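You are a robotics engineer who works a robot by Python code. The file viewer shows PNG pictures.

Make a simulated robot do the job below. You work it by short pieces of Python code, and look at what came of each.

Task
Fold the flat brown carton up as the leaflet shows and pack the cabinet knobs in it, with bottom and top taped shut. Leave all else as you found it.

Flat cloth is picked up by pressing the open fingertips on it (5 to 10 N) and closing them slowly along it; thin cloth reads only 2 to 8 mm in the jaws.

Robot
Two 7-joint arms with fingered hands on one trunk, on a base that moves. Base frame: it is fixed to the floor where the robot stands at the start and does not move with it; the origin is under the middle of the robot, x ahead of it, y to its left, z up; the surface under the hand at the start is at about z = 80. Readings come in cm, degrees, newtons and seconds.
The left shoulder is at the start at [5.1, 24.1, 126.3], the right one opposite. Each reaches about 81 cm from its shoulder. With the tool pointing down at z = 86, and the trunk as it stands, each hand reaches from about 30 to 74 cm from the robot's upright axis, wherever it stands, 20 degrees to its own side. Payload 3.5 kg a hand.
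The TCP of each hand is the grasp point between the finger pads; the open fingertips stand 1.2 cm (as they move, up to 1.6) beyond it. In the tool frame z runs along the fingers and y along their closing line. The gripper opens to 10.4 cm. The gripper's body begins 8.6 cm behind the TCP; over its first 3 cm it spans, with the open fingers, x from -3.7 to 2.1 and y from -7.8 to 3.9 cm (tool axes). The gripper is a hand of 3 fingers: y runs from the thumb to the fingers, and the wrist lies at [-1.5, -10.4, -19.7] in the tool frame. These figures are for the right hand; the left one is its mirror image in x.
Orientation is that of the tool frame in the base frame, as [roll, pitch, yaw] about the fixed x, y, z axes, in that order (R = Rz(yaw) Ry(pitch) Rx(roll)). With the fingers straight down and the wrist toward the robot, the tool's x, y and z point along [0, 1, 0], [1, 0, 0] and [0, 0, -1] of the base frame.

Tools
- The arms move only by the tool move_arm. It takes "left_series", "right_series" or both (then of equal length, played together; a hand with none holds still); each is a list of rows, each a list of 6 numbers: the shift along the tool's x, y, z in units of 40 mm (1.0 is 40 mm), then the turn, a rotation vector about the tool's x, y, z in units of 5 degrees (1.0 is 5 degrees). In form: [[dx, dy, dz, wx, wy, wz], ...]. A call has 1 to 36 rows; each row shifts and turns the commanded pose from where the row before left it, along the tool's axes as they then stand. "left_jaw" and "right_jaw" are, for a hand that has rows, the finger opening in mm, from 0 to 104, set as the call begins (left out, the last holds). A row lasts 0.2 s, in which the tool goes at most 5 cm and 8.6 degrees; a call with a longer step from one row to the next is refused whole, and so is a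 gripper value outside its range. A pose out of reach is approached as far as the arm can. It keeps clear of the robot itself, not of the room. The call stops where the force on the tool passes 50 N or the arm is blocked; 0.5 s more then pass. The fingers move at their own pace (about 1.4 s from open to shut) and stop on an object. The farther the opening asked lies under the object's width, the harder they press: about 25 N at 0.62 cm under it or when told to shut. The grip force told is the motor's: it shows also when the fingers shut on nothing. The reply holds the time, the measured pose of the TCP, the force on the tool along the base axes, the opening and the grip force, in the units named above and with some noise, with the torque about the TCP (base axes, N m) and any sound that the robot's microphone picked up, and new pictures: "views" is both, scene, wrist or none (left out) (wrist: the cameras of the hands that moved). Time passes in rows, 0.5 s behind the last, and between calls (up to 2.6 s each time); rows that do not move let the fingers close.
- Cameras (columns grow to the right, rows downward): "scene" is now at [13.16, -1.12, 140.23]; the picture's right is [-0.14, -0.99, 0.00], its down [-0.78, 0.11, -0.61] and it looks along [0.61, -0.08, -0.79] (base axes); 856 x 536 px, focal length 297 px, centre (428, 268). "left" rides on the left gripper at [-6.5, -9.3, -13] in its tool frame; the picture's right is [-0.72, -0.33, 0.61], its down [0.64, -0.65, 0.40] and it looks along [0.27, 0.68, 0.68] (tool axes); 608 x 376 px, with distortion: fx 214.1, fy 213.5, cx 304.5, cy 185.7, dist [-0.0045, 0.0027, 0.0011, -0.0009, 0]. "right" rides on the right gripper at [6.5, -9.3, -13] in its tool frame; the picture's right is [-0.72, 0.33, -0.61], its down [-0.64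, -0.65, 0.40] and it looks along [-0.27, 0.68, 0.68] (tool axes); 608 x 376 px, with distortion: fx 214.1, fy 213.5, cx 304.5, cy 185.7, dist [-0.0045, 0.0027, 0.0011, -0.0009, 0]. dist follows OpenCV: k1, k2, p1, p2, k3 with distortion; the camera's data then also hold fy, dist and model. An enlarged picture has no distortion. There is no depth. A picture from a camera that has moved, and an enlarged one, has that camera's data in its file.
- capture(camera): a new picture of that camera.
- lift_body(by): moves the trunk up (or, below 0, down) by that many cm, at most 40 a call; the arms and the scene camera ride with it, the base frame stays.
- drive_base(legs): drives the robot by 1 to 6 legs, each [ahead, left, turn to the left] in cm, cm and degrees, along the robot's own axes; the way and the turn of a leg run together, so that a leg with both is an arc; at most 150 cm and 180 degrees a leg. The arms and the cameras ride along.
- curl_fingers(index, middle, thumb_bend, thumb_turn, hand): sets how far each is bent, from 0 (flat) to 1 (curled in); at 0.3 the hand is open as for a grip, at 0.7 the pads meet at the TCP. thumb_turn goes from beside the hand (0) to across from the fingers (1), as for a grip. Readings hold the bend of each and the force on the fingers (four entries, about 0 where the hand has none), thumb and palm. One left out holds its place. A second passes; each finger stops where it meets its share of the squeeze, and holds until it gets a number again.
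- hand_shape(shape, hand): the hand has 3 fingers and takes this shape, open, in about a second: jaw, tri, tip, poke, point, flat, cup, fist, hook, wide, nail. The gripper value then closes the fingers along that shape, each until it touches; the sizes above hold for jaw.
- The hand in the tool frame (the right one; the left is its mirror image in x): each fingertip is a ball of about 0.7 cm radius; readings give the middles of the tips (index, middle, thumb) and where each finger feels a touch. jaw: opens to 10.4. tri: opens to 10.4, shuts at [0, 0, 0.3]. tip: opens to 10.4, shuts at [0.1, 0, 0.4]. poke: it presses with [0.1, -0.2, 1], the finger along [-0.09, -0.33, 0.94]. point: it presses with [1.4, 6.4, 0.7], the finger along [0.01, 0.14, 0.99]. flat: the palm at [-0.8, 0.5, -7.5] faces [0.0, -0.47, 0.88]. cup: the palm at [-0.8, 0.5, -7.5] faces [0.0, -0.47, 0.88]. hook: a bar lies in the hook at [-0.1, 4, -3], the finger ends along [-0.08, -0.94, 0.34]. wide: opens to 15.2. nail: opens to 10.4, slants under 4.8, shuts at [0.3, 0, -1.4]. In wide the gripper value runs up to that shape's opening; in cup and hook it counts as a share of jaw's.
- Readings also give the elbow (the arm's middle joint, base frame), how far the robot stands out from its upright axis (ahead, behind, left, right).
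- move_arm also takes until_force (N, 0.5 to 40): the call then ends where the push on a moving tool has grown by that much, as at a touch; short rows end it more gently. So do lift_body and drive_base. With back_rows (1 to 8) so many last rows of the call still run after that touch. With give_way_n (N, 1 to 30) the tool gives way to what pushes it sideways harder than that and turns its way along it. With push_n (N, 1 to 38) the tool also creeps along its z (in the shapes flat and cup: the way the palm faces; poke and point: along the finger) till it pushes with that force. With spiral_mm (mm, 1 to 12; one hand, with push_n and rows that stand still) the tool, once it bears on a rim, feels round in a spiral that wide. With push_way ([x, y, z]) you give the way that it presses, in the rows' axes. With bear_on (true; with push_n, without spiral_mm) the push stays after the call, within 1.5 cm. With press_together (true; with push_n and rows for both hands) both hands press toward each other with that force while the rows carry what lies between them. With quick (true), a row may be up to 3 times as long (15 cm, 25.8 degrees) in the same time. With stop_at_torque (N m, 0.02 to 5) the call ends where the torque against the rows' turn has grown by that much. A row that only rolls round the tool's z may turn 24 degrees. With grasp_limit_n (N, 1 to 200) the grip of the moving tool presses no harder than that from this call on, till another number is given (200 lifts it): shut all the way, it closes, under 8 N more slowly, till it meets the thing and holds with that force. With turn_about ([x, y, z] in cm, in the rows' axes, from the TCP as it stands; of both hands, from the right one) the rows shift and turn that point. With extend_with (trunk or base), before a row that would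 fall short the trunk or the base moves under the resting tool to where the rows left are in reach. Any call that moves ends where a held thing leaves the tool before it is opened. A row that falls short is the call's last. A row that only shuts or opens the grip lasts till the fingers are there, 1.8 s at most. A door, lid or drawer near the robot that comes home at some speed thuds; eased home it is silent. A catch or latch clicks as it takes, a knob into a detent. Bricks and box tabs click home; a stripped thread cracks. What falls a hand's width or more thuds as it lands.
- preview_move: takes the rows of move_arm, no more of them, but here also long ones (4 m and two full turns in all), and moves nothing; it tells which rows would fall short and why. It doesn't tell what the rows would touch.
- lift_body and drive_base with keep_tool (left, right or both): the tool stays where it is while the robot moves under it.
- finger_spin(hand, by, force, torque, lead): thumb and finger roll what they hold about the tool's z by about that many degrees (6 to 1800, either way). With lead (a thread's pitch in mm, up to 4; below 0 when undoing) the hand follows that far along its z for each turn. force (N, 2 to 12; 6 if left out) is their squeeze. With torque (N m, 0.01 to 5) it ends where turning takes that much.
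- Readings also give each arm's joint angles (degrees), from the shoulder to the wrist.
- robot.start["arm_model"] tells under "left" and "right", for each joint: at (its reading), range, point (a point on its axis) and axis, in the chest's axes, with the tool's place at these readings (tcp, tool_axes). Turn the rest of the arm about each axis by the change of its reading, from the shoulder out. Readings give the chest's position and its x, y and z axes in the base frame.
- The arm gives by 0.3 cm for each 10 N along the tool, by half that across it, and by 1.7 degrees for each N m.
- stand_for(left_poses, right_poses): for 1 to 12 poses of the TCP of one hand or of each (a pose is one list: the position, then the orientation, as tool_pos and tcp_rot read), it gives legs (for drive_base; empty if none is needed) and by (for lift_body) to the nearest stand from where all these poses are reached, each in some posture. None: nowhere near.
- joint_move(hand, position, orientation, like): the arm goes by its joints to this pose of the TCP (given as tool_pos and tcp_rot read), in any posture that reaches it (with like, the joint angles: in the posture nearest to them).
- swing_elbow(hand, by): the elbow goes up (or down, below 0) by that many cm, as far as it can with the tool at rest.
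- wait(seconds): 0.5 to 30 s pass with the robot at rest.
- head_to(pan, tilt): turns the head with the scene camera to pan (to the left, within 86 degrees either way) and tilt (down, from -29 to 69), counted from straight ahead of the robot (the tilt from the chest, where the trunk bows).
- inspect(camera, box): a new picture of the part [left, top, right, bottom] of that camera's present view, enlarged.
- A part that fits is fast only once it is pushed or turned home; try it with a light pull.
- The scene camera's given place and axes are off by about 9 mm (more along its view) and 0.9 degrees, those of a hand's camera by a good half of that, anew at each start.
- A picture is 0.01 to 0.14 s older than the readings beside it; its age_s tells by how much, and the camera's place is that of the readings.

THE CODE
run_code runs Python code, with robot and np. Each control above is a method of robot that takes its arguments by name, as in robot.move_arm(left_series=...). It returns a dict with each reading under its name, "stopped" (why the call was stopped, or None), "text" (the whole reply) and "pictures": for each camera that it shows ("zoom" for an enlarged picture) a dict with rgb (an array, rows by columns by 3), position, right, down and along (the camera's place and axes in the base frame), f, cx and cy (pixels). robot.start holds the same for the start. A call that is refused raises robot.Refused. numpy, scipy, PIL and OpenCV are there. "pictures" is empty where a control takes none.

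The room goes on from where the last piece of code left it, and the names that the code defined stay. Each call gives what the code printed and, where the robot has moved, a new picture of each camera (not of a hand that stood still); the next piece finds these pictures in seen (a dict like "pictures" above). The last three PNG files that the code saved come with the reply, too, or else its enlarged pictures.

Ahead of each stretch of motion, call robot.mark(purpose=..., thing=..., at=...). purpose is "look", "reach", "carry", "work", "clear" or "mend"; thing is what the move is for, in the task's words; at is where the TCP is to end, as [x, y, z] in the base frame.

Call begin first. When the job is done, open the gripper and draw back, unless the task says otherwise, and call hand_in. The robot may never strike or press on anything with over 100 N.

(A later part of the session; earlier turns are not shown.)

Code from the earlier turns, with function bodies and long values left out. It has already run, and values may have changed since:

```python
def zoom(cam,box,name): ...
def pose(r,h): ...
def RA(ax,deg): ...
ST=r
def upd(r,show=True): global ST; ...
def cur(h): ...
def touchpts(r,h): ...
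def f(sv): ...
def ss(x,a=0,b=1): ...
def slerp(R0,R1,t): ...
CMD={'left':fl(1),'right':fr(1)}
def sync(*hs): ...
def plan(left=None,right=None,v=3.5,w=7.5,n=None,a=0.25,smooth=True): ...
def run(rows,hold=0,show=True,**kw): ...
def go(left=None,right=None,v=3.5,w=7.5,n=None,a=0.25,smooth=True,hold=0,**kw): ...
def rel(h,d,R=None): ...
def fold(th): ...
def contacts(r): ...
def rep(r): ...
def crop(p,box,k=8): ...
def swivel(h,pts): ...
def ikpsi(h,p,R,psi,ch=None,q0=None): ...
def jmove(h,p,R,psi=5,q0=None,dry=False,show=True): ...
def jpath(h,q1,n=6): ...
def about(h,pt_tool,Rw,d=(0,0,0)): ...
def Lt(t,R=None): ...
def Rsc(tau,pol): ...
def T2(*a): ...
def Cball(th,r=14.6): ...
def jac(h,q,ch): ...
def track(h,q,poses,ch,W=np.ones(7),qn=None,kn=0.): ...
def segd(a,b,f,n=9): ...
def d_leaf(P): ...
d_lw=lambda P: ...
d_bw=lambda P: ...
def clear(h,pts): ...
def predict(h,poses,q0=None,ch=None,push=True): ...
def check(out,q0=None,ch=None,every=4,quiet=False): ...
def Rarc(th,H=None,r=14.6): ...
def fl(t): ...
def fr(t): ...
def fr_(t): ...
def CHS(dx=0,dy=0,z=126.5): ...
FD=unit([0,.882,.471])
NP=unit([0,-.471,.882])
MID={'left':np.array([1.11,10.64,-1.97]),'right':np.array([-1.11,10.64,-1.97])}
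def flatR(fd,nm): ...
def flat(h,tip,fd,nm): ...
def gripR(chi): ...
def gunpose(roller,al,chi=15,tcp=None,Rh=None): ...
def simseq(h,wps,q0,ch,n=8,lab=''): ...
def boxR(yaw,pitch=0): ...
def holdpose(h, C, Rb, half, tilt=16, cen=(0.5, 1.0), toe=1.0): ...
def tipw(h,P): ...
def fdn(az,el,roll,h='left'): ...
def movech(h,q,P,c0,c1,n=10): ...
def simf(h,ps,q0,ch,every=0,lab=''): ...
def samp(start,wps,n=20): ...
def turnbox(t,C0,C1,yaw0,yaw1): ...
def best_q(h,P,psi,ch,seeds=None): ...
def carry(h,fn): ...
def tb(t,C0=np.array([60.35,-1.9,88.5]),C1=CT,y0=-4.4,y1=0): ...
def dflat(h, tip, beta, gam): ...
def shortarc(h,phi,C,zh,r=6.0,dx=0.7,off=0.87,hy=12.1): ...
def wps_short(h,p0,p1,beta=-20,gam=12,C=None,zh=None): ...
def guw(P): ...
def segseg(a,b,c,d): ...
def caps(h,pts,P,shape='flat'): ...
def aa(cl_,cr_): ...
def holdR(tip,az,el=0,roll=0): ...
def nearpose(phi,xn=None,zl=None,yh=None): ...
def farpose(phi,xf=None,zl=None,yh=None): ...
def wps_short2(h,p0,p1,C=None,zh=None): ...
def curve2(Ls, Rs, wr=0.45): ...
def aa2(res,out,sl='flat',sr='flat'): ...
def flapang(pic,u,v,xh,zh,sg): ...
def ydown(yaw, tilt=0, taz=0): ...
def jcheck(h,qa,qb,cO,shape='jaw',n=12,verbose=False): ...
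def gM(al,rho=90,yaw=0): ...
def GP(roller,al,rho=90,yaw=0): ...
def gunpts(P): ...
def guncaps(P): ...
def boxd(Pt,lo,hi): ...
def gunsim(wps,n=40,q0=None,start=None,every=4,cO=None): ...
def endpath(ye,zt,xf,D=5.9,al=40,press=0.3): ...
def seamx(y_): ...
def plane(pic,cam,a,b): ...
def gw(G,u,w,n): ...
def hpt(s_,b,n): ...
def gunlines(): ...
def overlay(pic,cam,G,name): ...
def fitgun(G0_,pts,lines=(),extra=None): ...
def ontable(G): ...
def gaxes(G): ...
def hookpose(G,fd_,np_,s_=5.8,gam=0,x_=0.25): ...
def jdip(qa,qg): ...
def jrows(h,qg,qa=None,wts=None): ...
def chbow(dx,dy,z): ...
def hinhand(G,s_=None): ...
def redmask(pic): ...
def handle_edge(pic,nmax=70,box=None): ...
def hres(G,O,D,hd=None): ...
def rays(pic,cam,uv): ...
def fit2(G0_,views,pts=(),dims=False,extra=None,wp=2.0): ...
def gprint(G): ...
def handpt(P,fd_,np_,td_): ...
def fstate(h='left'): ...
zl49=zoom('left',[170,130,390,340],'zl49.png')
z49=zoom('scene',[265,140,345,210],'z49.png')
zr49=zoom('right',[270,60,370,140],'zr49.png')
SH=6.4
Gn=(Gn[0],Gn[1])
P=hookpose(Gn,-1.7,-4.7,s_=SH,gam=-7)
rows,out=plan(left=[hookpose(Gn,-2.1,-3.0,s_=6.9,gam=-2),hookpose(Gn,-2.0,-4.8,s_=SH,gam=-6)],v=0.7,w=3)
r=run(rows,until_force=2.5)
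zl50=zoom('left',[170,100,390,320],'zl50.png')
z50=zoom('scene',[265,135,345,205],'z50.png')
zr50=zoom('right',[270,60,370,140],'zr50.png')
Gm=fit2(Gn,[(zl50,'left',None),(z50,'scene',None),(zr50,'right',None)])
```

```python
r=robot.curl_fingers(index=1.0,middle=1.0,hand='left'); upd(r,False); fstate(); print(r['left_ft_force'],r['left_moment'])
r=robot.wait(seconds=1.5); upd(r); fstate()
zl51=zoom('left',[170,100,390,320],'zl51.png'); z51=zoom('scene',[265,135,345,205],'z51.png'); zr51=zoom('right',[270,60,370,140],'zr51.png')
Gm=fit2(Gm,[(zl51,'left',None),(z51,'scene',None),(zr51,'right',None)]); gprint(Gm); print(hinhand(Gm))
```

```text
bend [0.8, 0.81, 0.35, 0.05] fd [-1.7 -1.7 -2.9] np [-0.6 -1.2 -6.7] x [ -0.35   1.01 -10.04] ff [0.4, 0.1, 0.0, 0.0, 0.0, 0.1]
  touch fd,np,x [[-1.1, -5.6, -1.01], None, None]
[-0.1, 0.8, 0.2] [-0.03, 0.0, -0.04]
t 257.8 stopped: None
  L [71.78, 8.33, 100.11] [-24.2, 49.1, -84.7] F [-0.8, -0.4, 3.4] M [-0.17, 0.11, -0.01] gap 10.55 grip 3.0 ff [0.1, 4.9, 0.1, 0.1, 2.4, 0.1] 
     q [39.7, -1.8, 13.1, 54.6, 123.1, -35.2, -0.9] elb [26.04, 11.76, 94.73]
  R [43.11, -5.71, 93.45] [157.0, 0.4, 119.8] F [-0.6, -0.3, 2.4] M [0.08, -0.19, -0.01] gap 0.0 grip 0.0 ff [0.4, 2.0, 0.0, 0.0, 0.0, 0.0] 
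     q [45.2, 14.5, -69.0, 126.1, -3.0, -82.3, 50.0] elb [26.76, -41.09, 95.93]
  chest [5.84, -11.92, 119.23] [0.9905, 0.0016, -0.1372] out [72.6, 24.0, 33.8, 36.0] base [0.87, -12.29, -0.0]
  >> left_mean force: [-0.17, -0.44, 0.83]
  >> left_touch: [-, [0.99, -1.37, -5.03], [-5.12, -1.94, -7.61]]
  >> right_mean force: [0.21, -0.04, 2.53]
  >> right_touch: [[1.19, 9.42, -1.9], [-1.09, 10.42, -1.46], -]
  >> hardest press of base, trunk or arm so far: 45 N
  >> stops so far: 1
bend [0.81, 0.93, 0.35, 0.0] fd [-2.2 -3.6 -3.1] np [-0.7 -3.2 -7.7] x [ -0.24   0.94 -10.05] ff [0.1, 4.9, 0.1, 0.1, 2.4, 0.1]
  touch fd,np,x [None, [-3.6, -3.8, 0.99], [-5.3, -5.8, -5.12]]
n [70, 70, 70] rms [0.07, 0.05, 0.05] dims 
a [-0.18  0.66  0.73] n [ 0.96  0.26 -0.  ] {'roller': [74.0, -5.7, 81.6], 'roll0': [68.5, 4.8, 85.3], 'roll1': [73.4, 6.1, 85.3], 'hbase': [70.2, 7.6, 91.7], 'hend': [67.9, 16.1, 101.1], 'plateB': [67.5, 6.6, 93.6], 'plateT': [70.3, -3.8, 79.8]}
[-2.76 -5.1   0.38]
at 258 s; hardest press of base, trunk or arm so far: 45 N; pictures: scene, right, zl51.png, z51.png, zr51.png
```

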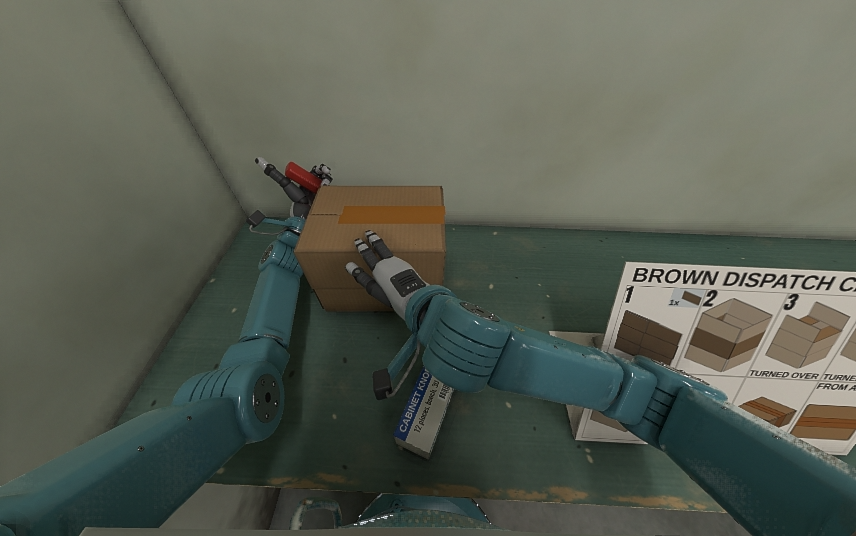

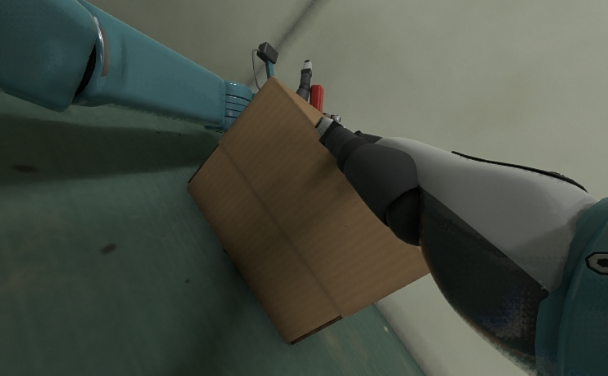

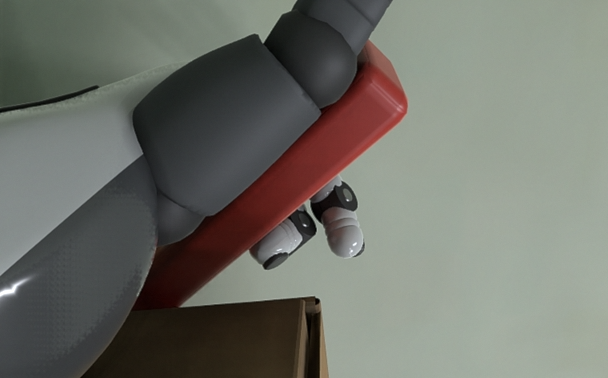

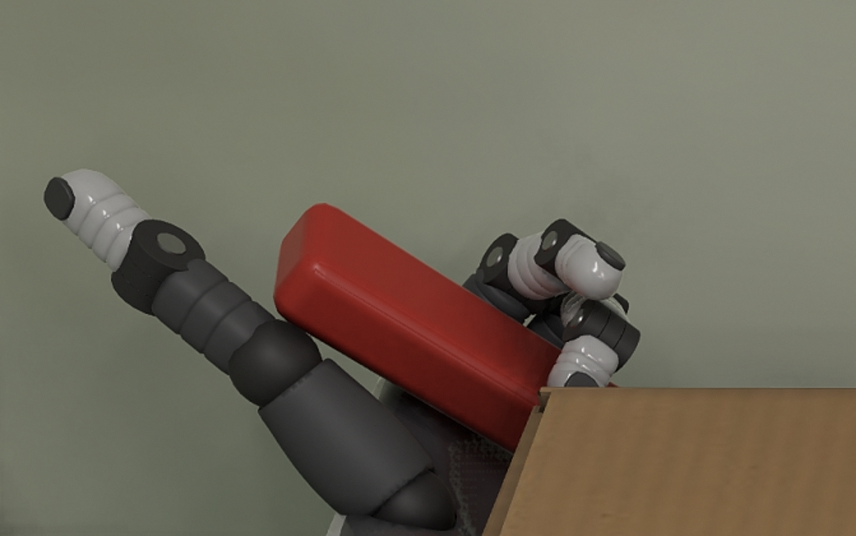

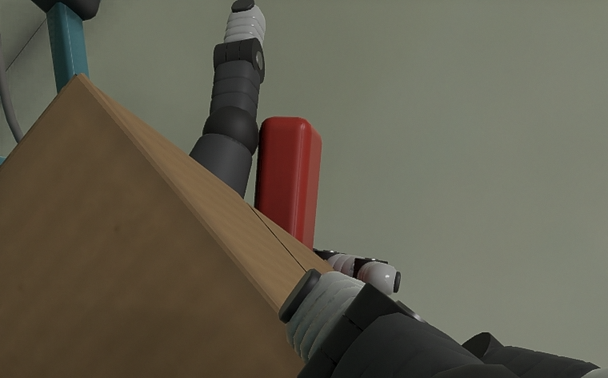

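```python
r=robot.wait(seconds=1.0); upd(r,False); fstate(); print(r['left_ft_force'],r['left_moment'],r['left_gripper_force'])
if ST['left_finger forces'][0]<5:
    r=robot.curl_fingers(index=1.0,hand='left'); upd(r,False); fstate()
    r=robot.wait(seconds=1.0); upd(r); fstate()
zl51=zoom('left',[170,100,390,320],'zl51.png'); z51=zoom('scene',[265,135,345,205],'z51.png'); zr51=zoom('right',[270,60,370,140],'zr51.png')
Gm=fit2(Gm,[(zl51,'left',None),(z51,'scene',None),(zr51,'right',None)]); gprint(Gm); print(hinhand(Gm))
```

```text
bend [0.81, 0.93, 0.35, 0.0] fd [-2.2 -3.6 -3.1] np [-0.7 -3.2 -7.7] x [ -0.24   0.94 -10.05] ff [0.3, 4.7, 0.0, 0.0, 2.5, 0.1]
  touch fd,np,x [None, [-3.5, -3.7, 0.97], [-5.3, -5.8, -5.04]]
[-1.2, -0.9, 3.4] [-0.11, 0.09, -0.01] 3.6
bend [0.87, 0.93, 0.35, 0.0] fd [-3.  -3.5 -3.1] np [-1.8 -3.3 -7.9] x [ -0.37   0.92 -10.01] ff [0.9, 5.6, 0.0, 0.1, 2.8, 0.0]
  touch fd,np,x [[-1.4, -6.4, -0.94], [-3.6, -3.7, 1.03], [-5.2, -5.9, -5.07]]
t 261.0 stopped: None
  L [71.65, 8.26, 100.07] [-24.1, 48.6, -84.8] F [-1.0, -2.3, 3.6] M [-0.35, 0.07, 0.0] gap 9.31 grip 8.9 ff [0.1, 10.8, 0.0, 0.0, 7.1, 0.0] 
     q [39.7, -2.0, 13.2, 54.5, 123.3, -35.2, -0.9] elb [26.04, 11.76, 94.73]
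  R [43.11, -5.65, 93.56] [156.8, 0.4, 120.0] F [2.0, 0.2, 3.0] M [0.18, -0.24, 0.02] gap 0.0 grip 0.1 ff [2.6, 1.2, 0.0, 0.0, 0.1, 0.0] 
     q [45.2, 14.4, -69.0, 126.1, -3.0, -82.2, 50.0] elb [26.76, -41.09, 95.93]
  chest [5.82, -11.93, 119.24] [0.9906, 0.0016, -0.137] out [72.7, 24.0, 33.6, 36.0] base [0.87, -12.29, -0.0]
  >> left_mean force: [-0.61, -1.49, 3.47]
  >> left_touch: [-, [1.08, -1.4, -4.8], [-5.02, -2.01, -7.14]]
  >> right_mean force: [0.47, 0.11, 2.93]
  >> right_touch: [[1.19, 9.33, -1.78], [-1.11, 10.3, -1.26], -]
  >> hardest press of base, trunk or arm so far: 45 N
  >> stops so far: 1
bend [0.89, 0.92, 0.35, 0.04] fd [-3.2 -3.3 -3. ] np [-2.3 -3.1 -7.1] x [ -0.42   1.07 -10.05] ff [0.1, 10.8, 0.0, 0.0, 7.1, 0.0]
  touch fd,np,x [None, [-3.5, -3.6, 1.08], [-5.1, -5.4, -5.02]]
n [70, 70, 70] rms [0.1, 0.04, 0.04] dims 
a [-0.18  0.63  0.75] n [ 0.95  0.31 -0.04] {'roller': [74.3, -5.2, 81.2], 'roll0': [68.6, 4.9, 85.4], 'roll1': [73.3, 6.4, 85.2], 'hbase': [70.3, 7.6, 91.7], 'hend': [68.0, 15.8, 101.4], 'plateB': [67.8, 6.5, 93.7], 'plateT': [70.5, -3.5, 79.6]}
[-2.49 -4.92  0.25]
at 261 s; hardest press of base, trunk or arm so far: 45 N; pictures: scene, left, zl51.png, z51.png, zr51.png
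```

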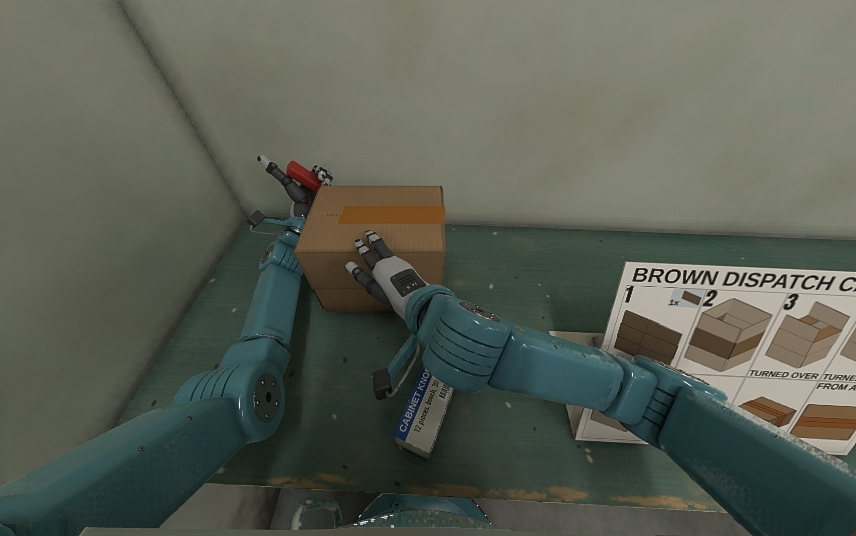

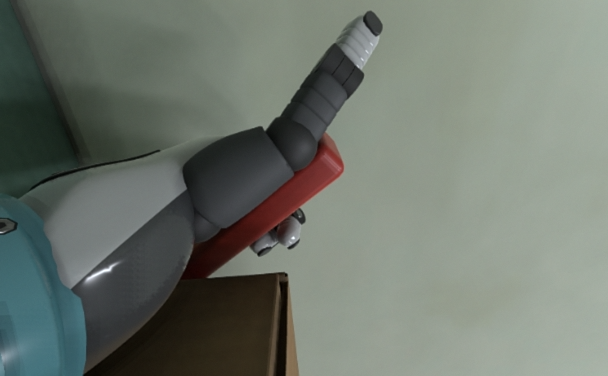

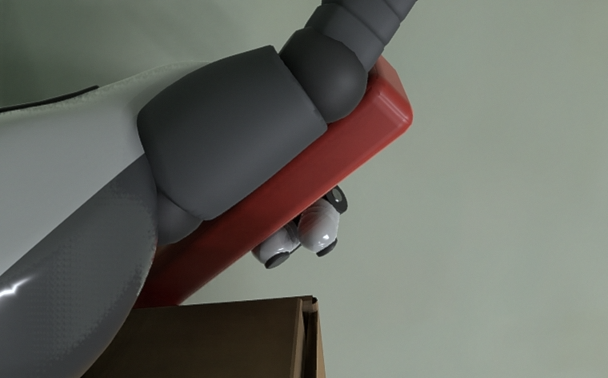

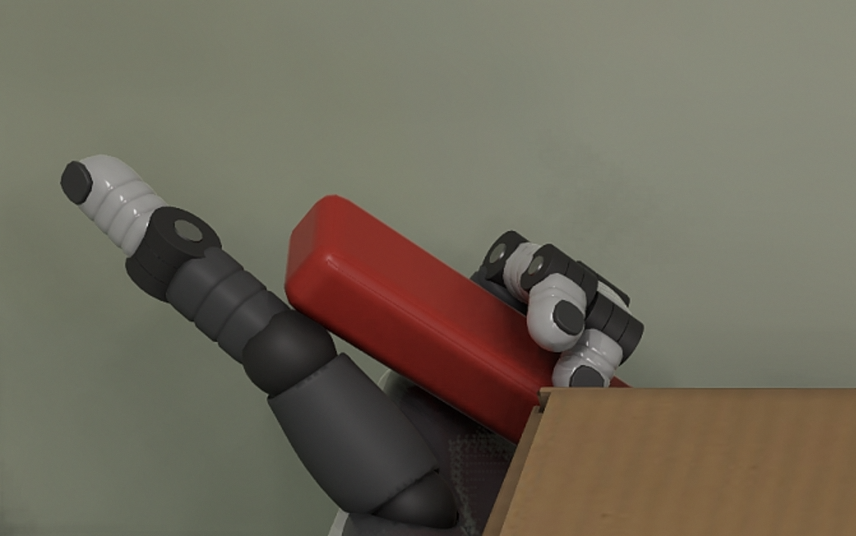

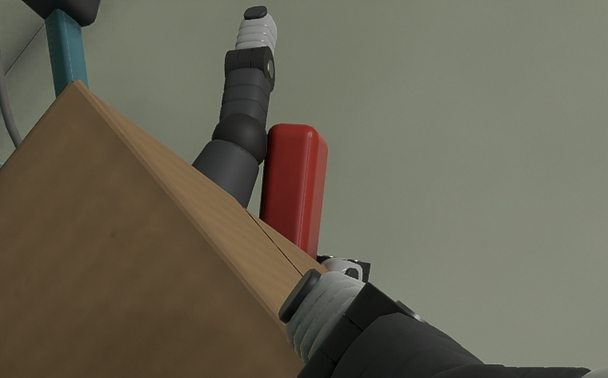

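```python
import inspect as _ins
pl=robot.capture(camera='left'); ps=robot.capture(camera='scene'); pr=robot.capture(camera='right')
from PIL import Image
Image.fromarray(pl['pictures']['left']['rgb']).resize((1216,752)).save('l.png')
Image.fromarray(ps['pictures']['scene']['rgb']).save('s.png')
Image.fromarray(pr['pictures']['right']['rgb']).resize((1216,752)).save('r.png')
print(pl['text'][:3000])
```

```text
taken
at 261 s; hardest press of base, trunk or arm so far: 45 N; pictures: l.png, s.png, r.png
```

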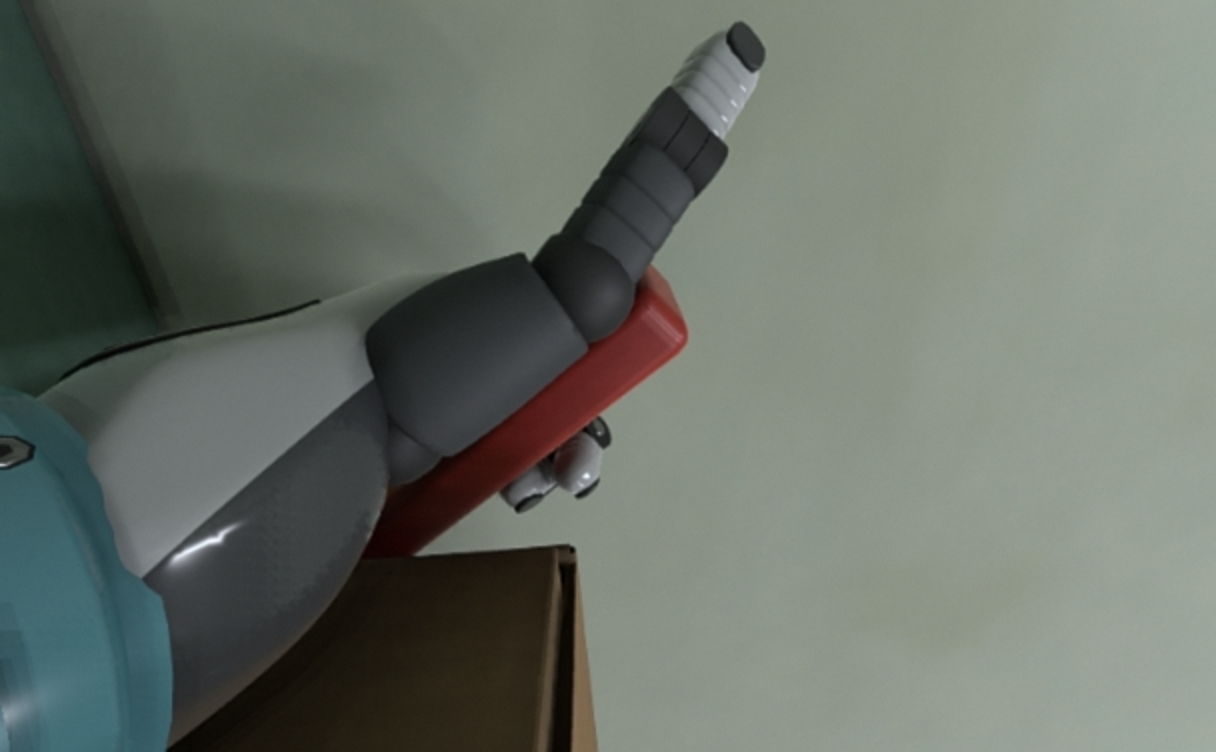

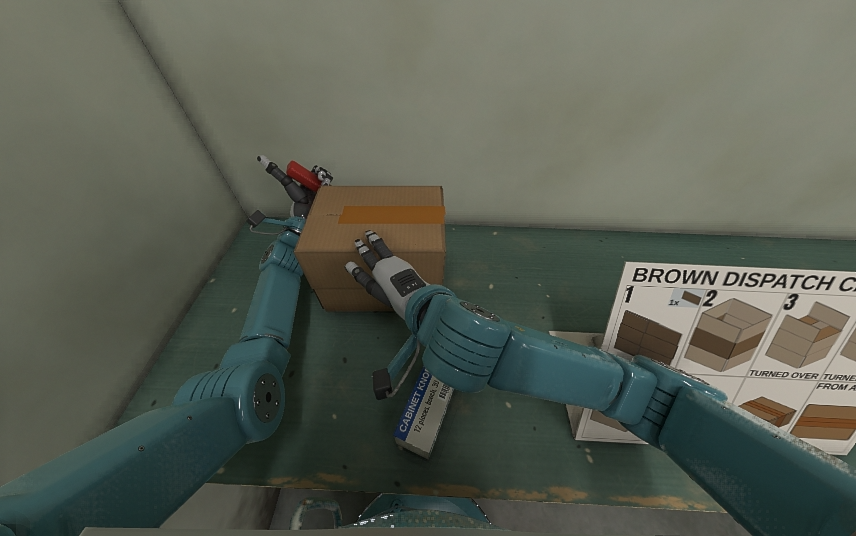

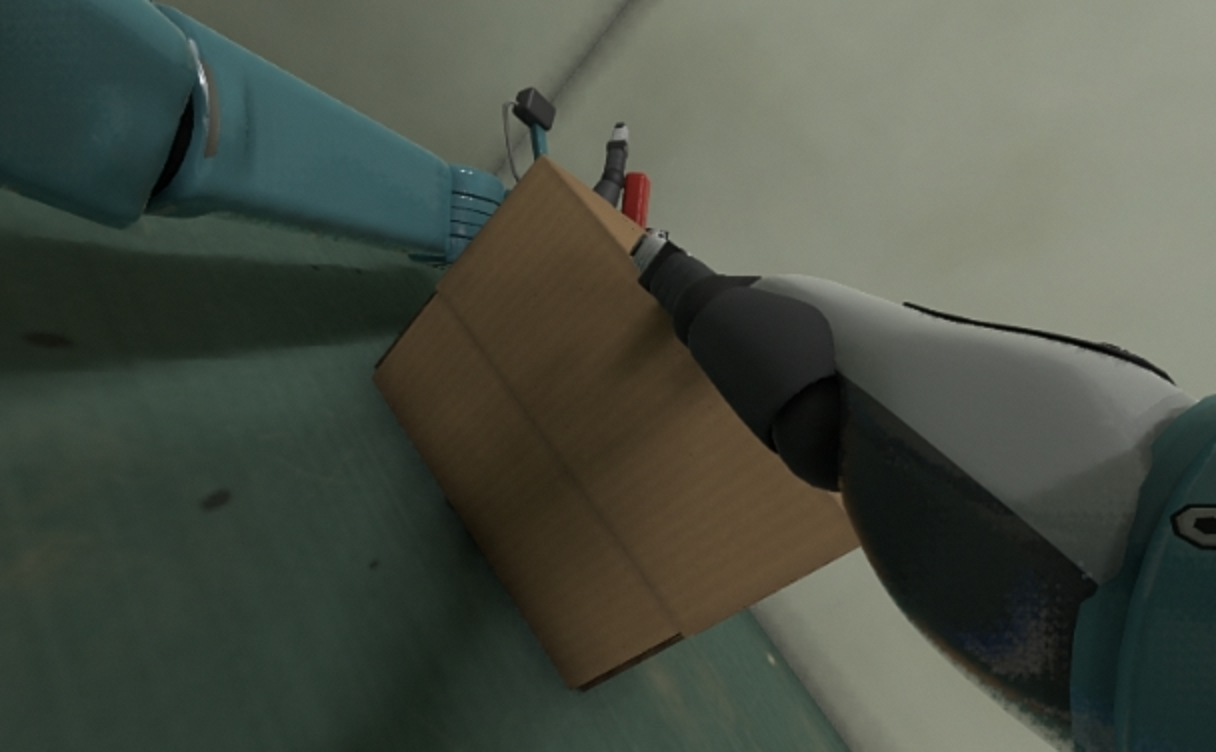

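```python
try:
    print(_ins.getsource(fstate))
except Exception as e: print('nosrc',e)
print(type(ST), list(ST.keys()) if isinstance(ST,dict) else '')
for k,v in ST.items():
    if k in('pictures','text'): continue
    print(k, v)
print(ST.get('text'))
print(CMD)
fstate('left')
print(Gm)
print(FD,NP,MID)
```

```text
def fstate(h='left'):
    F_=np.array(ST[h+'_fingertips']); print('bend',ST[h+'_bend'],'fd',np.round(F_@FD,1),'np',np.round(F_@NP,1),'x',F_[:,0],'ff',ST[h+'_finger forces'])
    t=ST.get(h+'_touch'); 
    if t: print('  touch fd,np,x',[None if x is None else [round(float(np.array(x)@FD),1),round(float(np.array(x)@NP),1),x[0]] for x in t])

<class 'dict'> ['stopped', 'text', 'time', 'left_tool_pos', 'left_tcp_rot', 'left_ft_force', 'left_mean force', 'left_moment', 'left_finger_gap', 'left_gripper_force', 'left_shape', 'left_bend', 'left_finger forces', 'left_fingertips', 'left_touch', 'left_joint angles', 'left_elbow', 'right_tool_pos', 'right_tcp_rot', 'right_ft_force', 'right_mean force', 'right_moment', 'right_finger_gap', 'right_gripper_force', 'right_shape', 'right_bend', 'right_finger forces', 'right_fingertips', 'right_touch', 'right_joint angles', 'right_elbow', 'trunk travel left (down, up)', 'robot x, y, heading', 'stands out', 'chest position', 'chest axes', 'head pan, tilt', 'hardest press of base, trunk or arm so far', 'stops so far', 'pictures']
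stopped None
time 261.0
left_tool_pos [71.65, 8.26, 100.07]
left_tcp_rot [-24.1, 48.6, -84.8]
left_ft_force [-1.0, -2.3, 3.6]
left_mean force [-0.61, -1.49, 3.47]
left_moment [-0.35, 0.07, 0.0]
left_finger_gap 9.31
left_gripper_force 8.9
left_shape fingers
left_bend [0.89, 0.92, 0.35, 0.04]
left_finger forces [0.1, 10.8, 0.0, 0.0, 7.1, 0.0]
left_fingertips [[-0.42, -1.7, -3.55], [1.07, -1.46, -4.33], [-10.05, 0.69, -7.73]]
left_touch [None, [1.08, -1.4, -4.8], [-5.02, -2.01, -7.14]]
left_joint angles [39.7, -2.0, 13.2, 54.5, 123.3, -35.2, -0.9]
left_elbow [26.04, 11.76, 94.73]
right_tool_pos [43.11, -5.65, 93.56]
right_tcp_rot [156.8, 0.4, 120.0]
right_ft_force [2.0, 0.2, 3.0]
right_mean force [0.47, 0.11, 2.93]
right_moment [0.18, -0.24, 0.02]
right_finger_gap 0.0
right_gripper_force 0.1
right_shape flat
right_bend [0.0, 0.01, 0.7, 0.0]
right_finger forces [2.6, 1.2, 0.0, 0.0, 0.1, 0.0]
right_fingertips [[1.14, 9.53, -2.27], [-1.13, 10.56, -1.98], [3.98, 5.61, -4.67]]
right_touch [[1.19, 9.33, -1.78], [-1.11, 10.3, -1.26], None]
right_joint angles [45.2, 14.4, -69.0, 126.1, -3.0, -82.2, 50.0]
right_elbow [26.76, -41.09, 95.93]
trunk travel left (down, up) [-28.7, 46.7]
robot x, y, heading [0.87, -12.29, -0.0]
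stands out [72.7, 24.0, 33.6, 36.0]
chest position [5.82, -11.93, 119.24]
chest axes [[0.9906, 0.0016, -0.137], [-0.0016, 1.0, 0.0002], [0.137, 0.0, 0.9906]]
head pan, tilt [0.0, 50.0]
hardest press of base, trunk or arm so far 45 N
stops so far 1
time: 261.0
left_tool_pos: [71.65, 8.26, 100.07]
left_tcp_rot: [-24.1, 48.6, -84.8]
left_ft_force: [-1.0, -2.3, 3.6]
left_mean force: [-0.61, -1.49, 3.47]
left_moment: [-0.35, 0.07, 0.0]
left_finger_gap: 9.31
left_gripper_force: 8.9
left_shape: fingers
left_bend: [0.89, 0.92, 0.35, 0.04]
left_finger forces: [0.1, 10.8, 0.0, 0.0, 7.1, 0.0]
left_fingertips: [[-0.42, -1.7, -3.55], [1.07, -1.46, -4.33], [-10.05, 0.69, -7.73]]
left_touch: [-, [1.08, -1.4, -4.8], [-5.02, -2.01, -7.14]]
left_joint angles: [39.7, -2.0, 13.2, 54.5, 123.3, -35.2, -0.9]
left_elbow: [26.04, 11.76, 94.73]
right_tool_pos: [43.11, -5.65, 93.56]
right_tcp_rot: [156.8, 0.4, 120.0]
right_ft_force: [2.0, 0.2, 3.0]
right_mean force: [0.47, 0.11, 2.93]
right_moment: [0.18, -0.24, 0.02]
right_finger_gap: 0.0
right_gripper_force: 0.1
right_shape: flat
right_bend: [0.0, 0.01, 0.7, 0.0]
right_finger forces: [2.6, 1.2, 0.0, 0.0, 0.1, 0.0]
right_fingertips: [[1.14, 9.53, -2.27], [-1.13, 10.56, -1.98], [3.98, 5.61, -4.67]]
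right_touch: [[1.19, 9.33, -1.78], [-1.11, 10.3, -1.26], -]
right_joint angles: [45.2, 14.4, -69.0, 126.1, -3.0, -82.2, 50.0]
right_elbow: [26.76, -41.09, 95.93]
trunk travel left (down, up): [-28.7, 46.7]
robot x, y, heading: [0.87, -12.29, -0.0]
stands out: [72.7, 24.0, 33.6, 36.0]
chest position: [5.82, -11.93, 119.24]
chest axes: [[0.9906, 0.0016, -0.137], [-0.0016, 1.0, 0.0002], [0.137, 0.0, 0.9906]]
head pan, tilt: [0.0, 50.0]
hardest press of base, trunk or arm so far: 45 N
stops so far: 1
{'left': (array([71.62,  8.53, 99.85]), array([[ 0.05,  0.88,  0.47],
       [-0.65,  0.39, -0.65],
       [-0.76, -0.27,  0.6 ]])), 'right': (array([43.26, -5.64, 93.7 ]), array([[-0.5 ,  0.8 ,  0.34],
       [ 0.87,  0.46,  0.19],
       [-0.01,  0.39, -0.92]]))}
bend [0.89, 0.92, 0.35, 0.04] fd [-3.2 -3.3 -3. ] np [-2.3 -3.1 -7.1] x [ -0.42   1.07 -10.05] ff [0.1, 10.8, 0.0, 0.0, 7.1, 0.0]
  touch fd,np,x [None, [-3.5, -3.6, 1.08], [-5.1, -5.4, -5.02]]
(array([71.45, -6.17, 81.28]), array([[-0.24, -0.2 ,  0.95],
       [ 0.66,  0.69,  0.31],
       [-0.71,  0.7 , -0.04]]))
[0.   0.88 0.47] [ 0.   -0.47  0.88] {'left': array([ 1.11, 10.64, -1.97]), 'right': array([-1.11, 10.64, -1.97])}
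at 261 s; hardest press of base, trunk or arm so far: 45 N; pictures: none, as the robot has not moved
```

```python
robot.mark(purpose='mend',thing='tape gun',at=[71.6,8.3,100.1])
r=robot.curl_fingers(hand='left',index=1.0,middle=1.0); upd(r); fstate('left')
```

```text
t 262.3 stopped: None
  L [71.66, 8.28, 100.11] [-23.8, 48.7, -84.5] F [-0.9, -0.2, 5.2] M [-0.23, 0.07, 0.03] gap 9.09 grip 8.9 ff [5.0, 7.2, 0.1, 0.1, 6.3, 0.1] 
     q [39.8, -2.0, 13.2, 54.6, 123.3, -35.2, -0.9] elb [26.18, 11.92, 95.1]
  R [43.13, -5.57, 93.5] [157.1, 0.3, 120.0] F [0.6, -0.5, 1.3] M [0.1, -0.21, -0.06] gap 9.6 grip 0.0 ff [0.9, 1.2, 0.0, 0.0, 0.0, 0.0] 
     q [45.2, 14.5, -69.0, 126.1, -3.0, -82.3, 50.0] elb [26.76, -41.09, 95.93]
  chest [5.82, -11.93, 119.23] [0.9906, 0.0017, -0.1371] out [72.6, 24.0, 34.0, 36.1] base [0.87, -12.29, -0.0]
  >> left_mean force: [-0.42, -1.09, 3.6]
  >> left_touch: [[-0.37, -1.19, -5.16], [0.82, -1.23, -5.26], [-5.16, -1.81, -7.69]]
  >> right_mean force: [0.46, 0.07, 2.89]
  >> right_touch: [[1.24, 9.32, -1.92], [-1.08, 10.42, -1.41], -]
  >> hardest press of base, trunk or arm so far: 45 N
  >> stops so far: 1
bend [0.94, 0.94, 0.35, 0.0] fd [-3.5 -3.5 -3.1] np [-3.5 -3.5 -8.1] x [-0.51  0.87 -9.96] ff [5.0, 7.2, 0.1, 0.1, 6.3, 0.1]
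  touch fd,np,x [[-3.5, -4.0, -0.37], [-3.6, -4.1, 0.82], [-5.2, -5.9, -5.16]]
at 262 s; hardest press of base, trunk or arm so far: 45 N; pictures: scene, right
```

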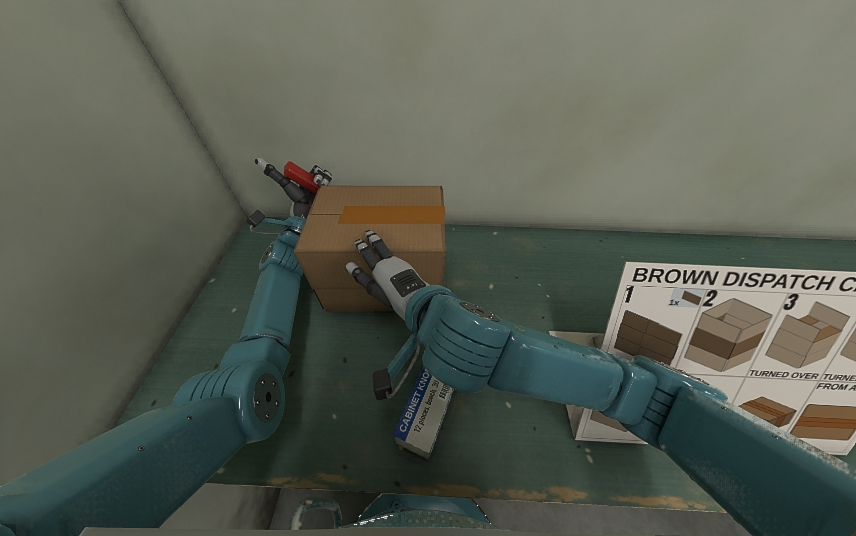

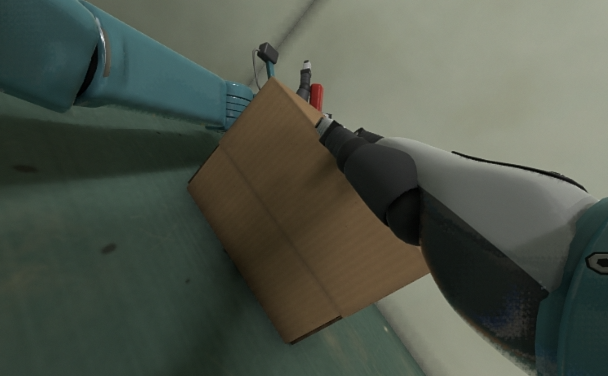

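```python
pL=zoom('left',[150,0,420,300],'zl.png')
pS=zoom('scene',[235,135,365,235],'zs.png')
pR=zoom('right',[255,35,365,135],'zr.png')
G1=fit2(Gm,[(pL,'left',None),(pS,'scene',None),(pR,'right',None)],extra=lambda G:[ (gw(G,11,5.05,3)[2]-85.4)*1.0])
gprint(G1)
for s_ in (2,4,6.4,9,12): print(s_,hinhand(G1,s_))
p_,R_=pose(ST,'left'); a_,b_,n_=gaxes(G1)
H=np.array([FD,NP,[1,0,0]])
print('a',np.round(H@R_.T@a_,2),'b',np.round(H@R_.T@b_,2),'n',np.round(H@R_.T@n_,2))
overlay(pL,'left',G1,'zl.png'); overlay(pS,'scene',G1,'zs.png'); overlay(pR,'right',G1,'zr.png')
```

```text
n [70, 70, 70] rms [0.09, 0.03, 0.04] dims 
a [-0.19  0.64  0.75] n [ 0.95  0.31 -0.02] {'roller': [74.6, -4.8, 81.3], 'roll0': [68.7, 5.3, 85.3], 'roll1': [73.4, 6.9, 85.2], 'hbase': [70.4, 8.1, 91.7], 'hend': [67.9, 16.4, 101.3], 'plateB': [67.8, 7.0, 93.7], 'plateT': [70.8, -3.1, 79.6]}
2 [-1.99 -5.4   4.36]
4 [-2.25 -5.38  2.38]
6.4 [-2.56 -5.35 -0.  ]
9 [-2.89 -5.32 -2.58]
12 [-3.28 -5.29 -5.56]
a [-0.13  0.01 -0.99] b [-0.25 -0.97  0.02] n [ 0.96 -0.25 -0.13]
at 262 s; hardest press of base, trunk or arm so far: 45 N; pictures: zl.png, zs.png, zr.png
```

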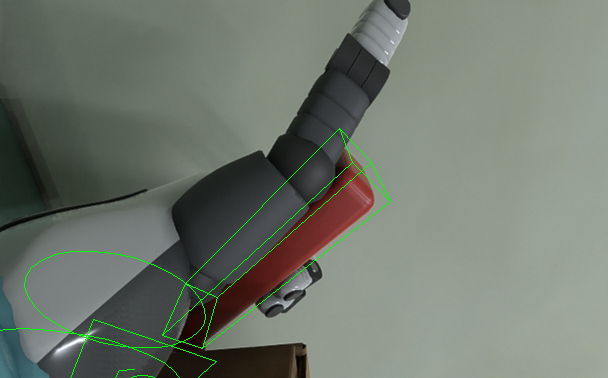

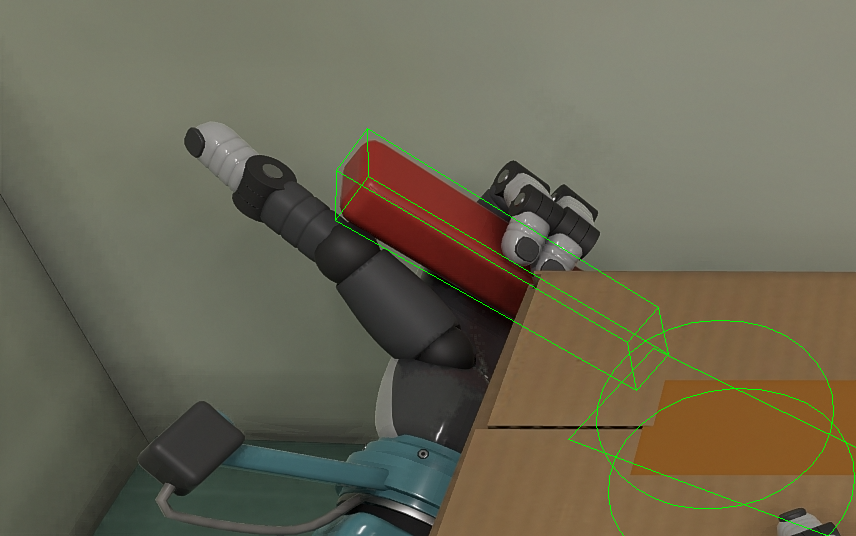

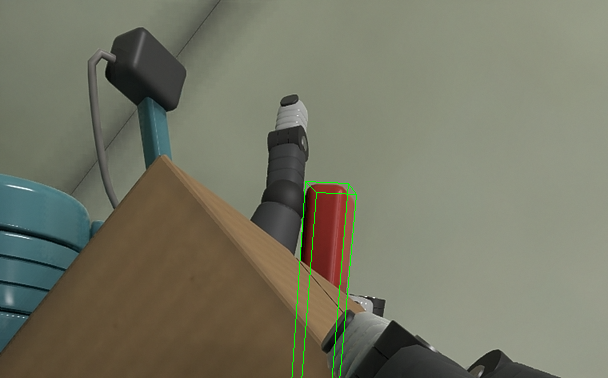

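```python
sync()
p0_,R0_=pose(ST,'left')
GH=(R0_.T@(G1[0]-p0_),R0_.T@G1[1])   # gun in the tool frame
def Gof(P): return (P[0]+P[1]@GH[0],P[1]@GH[1])
def Pof(G): R=G[1]@GH[1].T; return (G[0]-R@GH[0],R)
hc=R0_.T@(gw(G1,*hpt(6.4,0,2.8))-p0_)
a_,b_,n_=gaxes(G1)
W1=about('left',hc,RA(n_,4),(0.2,0.8,3.2))
rows,out=plan(left=[W1],v=1.0,w=3)
check(out,every=2); gprint(Gof(W1))
robot.mark(purpose='mend',thing='tape gun',at=[float(x) for x in W1[0]])
r=run(rows,hold=3); fstate('left')
```

```text
l 1 [ 71.8   8.6 101.5] [ 39   3   5  59 128 -29   1] psi 0 elb [25.6 13.9 94.6] wr [53.4 16.6 91.7] 
l 3 [ 71.9   8.8 103. ] [ 38   8  -3  63 134 -23   2] psi 10 elb [25.4 16.3 94.7] wr [53.4 17.2 93.7] 
left min clearance {'lwall': 14.7, 'leaf': 42.7, 'bwall': 18.4, 'bench': 4.4} max err 0.0 0.0
a [-0.17  0.59  0.79] n [ 0.95  0.31 -0.02] {'roller': [74.4, -3.0, 83.3], 'roll0': [68.6, 6.9, 88.1], 'roll1': [73.4, 8.4, 88.0], 'hbase': [70.4, 9.3, 94.6], 'hend': [68.2, 16.8, 104.8], 'plateB': [68.0, 8.0, 96.6], 'plateT': [70.6, -1.1, 81.8]}
t 264.2 stopped: None
  L [71.88, 8.86, 102.84] [-25.4, 52.4, -85.8] F [0.3, 0.9, 1.5] M [-0.51, -0.18, 0.0] gap 8.77 grip 15.0 ff [4.6, 11.8, 0.1, 0.0, 13.5, 0.0] 
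     q [38.3, 3.7, 4.6, 63.2, 120.9, -26.8, 8.6] elb [25.56, 14.17, 94.33]
  R [43.15, -5.57, 93.5] [156.8, 0.3, 119.9] F [-0.4, -0.5, 2.3] M [0.17, -0.23, -0.06] gap 0.02 grip 0.1 ff [0.2, 2.0, 0.1, 0.0, 0.0, 0.0] 
     q [45.2, 14.5, -69.0, 126.1, -3.0, -82.3, 50.0] elb [26.76, -41.09, 95.93]
  chest [5.85, -11.91, 119.2] [0.9905, 0.0016, -0.1375] out [72.6, 24.0, 34.8, 36.0] base [0.87, -12.29, -0.0]
  >> left_mean force: [-0.03, 0.04, -0.16]
  >> left_touch: [[-0.3, -1.17, -5.27], [0.58, -1.33, -5.44], [-4.87, -1.95, -7.38]]
  >> right_mean force: [0.66, 0.21, 3.28]
  >> right_touch: [-, [-1.13, 10.47, -1.41], -]
  >> left joints allow a turn about the tool's z of: [40.0, -90.0]
  >> hardest press of base, trunk or arm so far: 45 N
  >> stops so far: 1
bend [0.95, 0.96, 0.35, 0.02] fd [-3.4 -3.6 -3.1] np [-3.7 -3.9 -7.5] x [ -0.47   0.67 -10.04] ff [4.6, 11.8, 0.1, 0.0, 13.5, 0.0]
  touch fd,np,x [[-3.5, -4.1, -0.3], [-3.7, -4.2, 0.58], [-5.2, -5.6, -4.87]]
at 264 s; hardest press of base, trunk or arm so far: 45 N; pictures: scene, right, left
```

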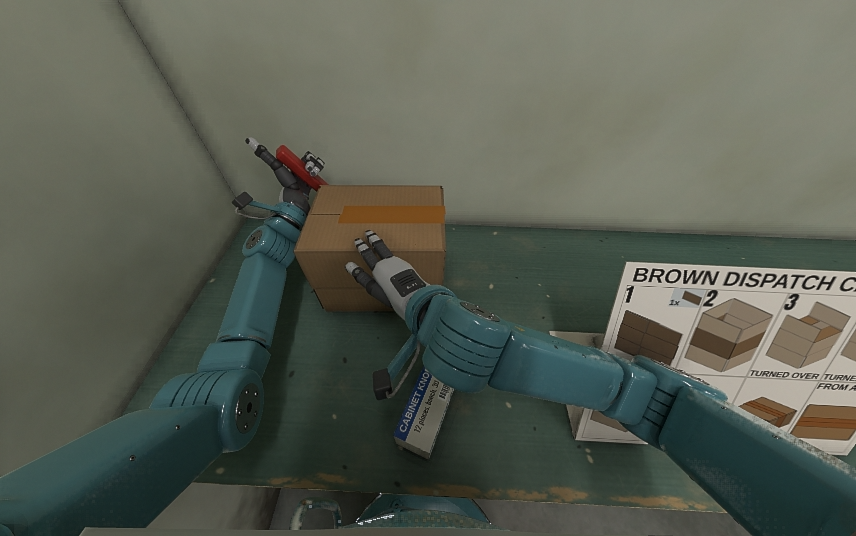

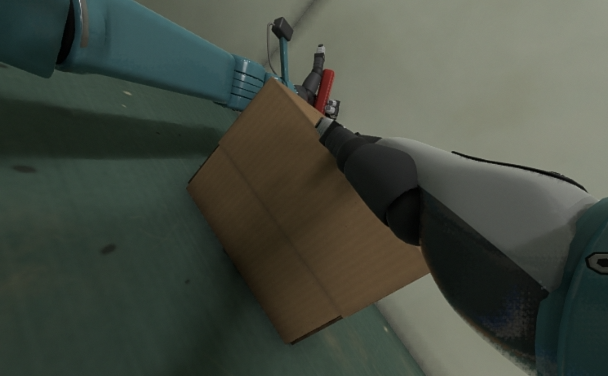

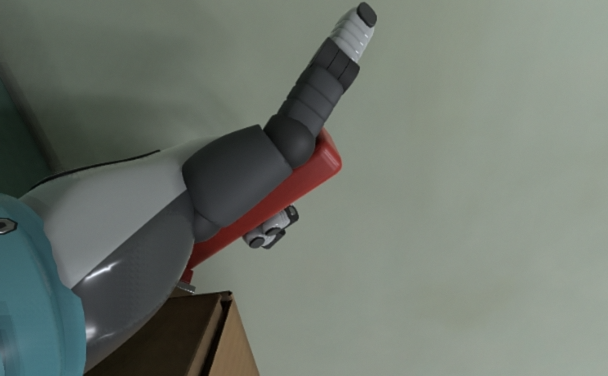

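```python
def look3(G0,bl,bs,br,extra=None,pts=()):
    global pL,pS,pR
    V=[]
    if bl: pL=zoom('left',bl,'zl.png'); V.append((pL,'left',None))
    if bs: pS=zoom('scene',bs,'zs.png'); V.append((pS,'scene',None))
    if br: pR=zoom('right',br,'zr.png'); V.append((pR,'right',None))
    G=fit2(G0,V,extra=extra,pts=pts); gprint(G)
    for s_ in (2,6.4,12): print(s_,hinhand(G,s_))
    p_,R_=pose(ST,'left'); a_,b_,n_=gaxes(G); H=np.array([FD,NP,[1,0,0]])
    print('a',np.round(H@R_.T@a_,2),'b',np.round(H@R_.T@b_,2),'n',np.round(H@R_.T@n_,2))
    for p,c,_ in V: overlay(p,c,G,'z'+c[0]+'.png')
    return G
G2=look3(Gof(pose(ST,'left')),[150,0,420,300],[225,120,355,220],[265,30,375,130])
```

```text
n [70, 70, 70] rms [0.2, 0.07, 0.06] dims 
a [-0.11  0.52  0.85] n [ 0.94  0.32 -0.07] {'roller': [72.7, -1.4, 81.1], 'roll0': [67.3, 7.9, 87.2], 'roll1': [72.0, 9.5, 86.9], 'hbase': [69.6, 9.8, 93.7], 'hend': [68.1, 16.4, 104.6], 'plateB': [67.2, 8.3, 95.7], 'plateT': [68.7, 0.5, 80.1]}
2 [-2.68 -6.1   4.59]
6.4 [-2.99 -5.64  0.23]
12 [-3.39 -5.05 -5.33]
a [-0.07  0.11 -0.99] b [-0.29 -0.95 -0.08] n [ 0.95 -0.29 -0.1 ]
at 264 s; hardest press of base, trunk or arm so far: 45 N; pictures: zl.png, zs.png, zr.png
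```

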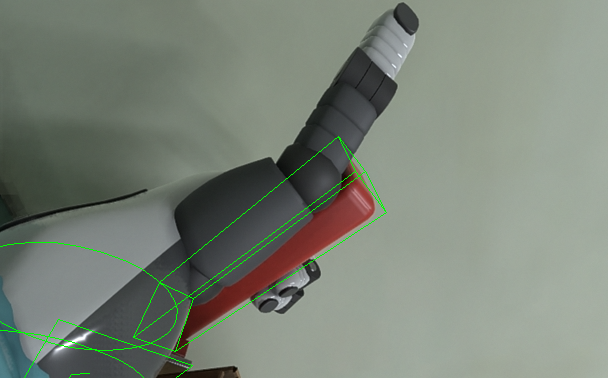

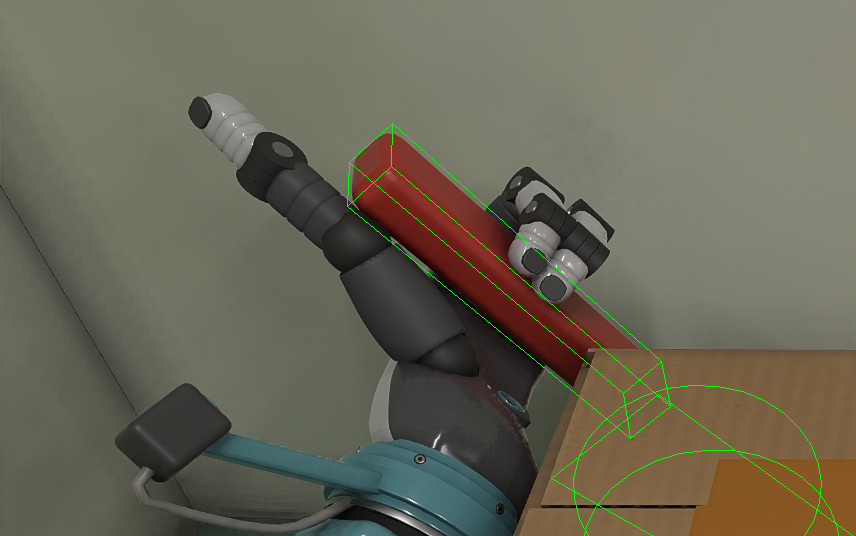

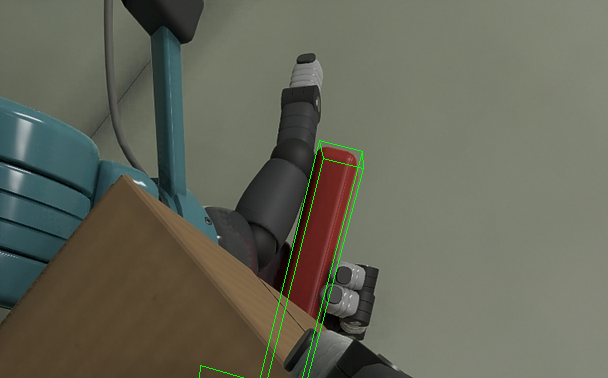

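```python
W1=rel('left',(0,0.3,1.5))
robot.mark(purpose='mend',thing='tape gun',at=[float(x) for x in W1[0]])
r=go(left=[W1],v=0.6,hold=3); fstate('left')
p0_,R0_=pose(ST,'left')
G3=look3((G2[0]+[0,.3,1.5],G2[1]),[150,0,420,300],[225,115,355,215],[265,25,375,125])
```

```text
t 266.0 stopped: None
  L [72.0, 9.33, 104.23] [-25.5, 53.0, -85.8] F [0.3, 0.7, -2.1] M [-0.19, -0.08, 0.01] gap 8.65 grip 13.9 ff [4.3, 11.1, 0.1, 0.0, 4.8, 7.3] 
     q [38.3, 6.0, 1.7, 66.2, 119.2, -23.8, 13.5] elb [25.57, 15.74, 94.52]
  R [43.33, -5.55, 93.52] [157.2, 0.3, 120.0] F [1.0, 0.2, 2.5] M [0.09, -0.16, -0.02] gap 9.6 grip 0.0 ff [0.9, 1.6, 0.0, 0.1, 0.1, 0.1] 
     q [45.3, 14.4, -68.9, 126.1, -2.9, -82.4, 50.0] elb [26.76, -41.09, 95.93]
  chest [5.91, -11.89, 119.2] [0.9904, 0.0016, -0.138] out [72.5, 24.0, 35.1, 36.0] base [0.87, -12.29, -0.0]
  >> left_mean force: [-0.05, 0.16, -2.28]
  >> left_touch: [[-0.3, -1.07, -5.45], [0.52, -1.09, -5.77], [-4.87, -1.97, -7.47]]
  >> right_mean force: [0.02, -0.11, 2.01]
  >> right_touch: [[1.27, 9.29, -1.83], [-1.15, 10.39, -1.51], -]
  >> left joints allow a turn about the tool's z of: [40.0, -90.0]
  >> hardest press of base, trunk or arm so far: 45 N
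  >> stops so far: 1
bend [0.96, 0.99, 0.35, 0.0] fd [-3.4 -3.8 -3.2] np [-4.  -4.2 -7.2] x [ -0.49   0.71 -10.13] ff [4.3, 11.1, 0.1, 0.0, 4.8, 7.3]
  touch fd,np,x [[-3.5, -4.3, -0.3], [-3.7, -4.6, 0.52], [-5.3, -5.7, -4.87]]
n [70, 70, 70] rms [0.17, 0.03, 0.06] dims 
a [-0.11  0.43  0.9 ] n [ 0.97  0.25 -0.  ] {'roller': [72.4, 1.1, 81.1], 'roll0': [67.5, 10.1, 88.0], 'roll1': [72.3, 11.4, 88.0], 'hbase': [69.6, 11.1, 94.8], 'hend': [68.2, 16.6, 106.3], 'plateB': [67.1, 9.6, 96.5], 'plateT': [68.6, 3.5, 80.2]}
2 [-2.71 -6.72  4.44]
6.4 [-3.01 -5.86  0.14]
12 [-3.39 -4.77 -5.34]
a [-0.07  0.2  -0.98] b [-0.21 -0.96 -0.18] n [ 0.98 -0.19 -0.11]
at 266 s; hardest press of base, trunk or arm so far: 45 N; pictures: scene, right, left, zl.png, zs.png, zr.png
```

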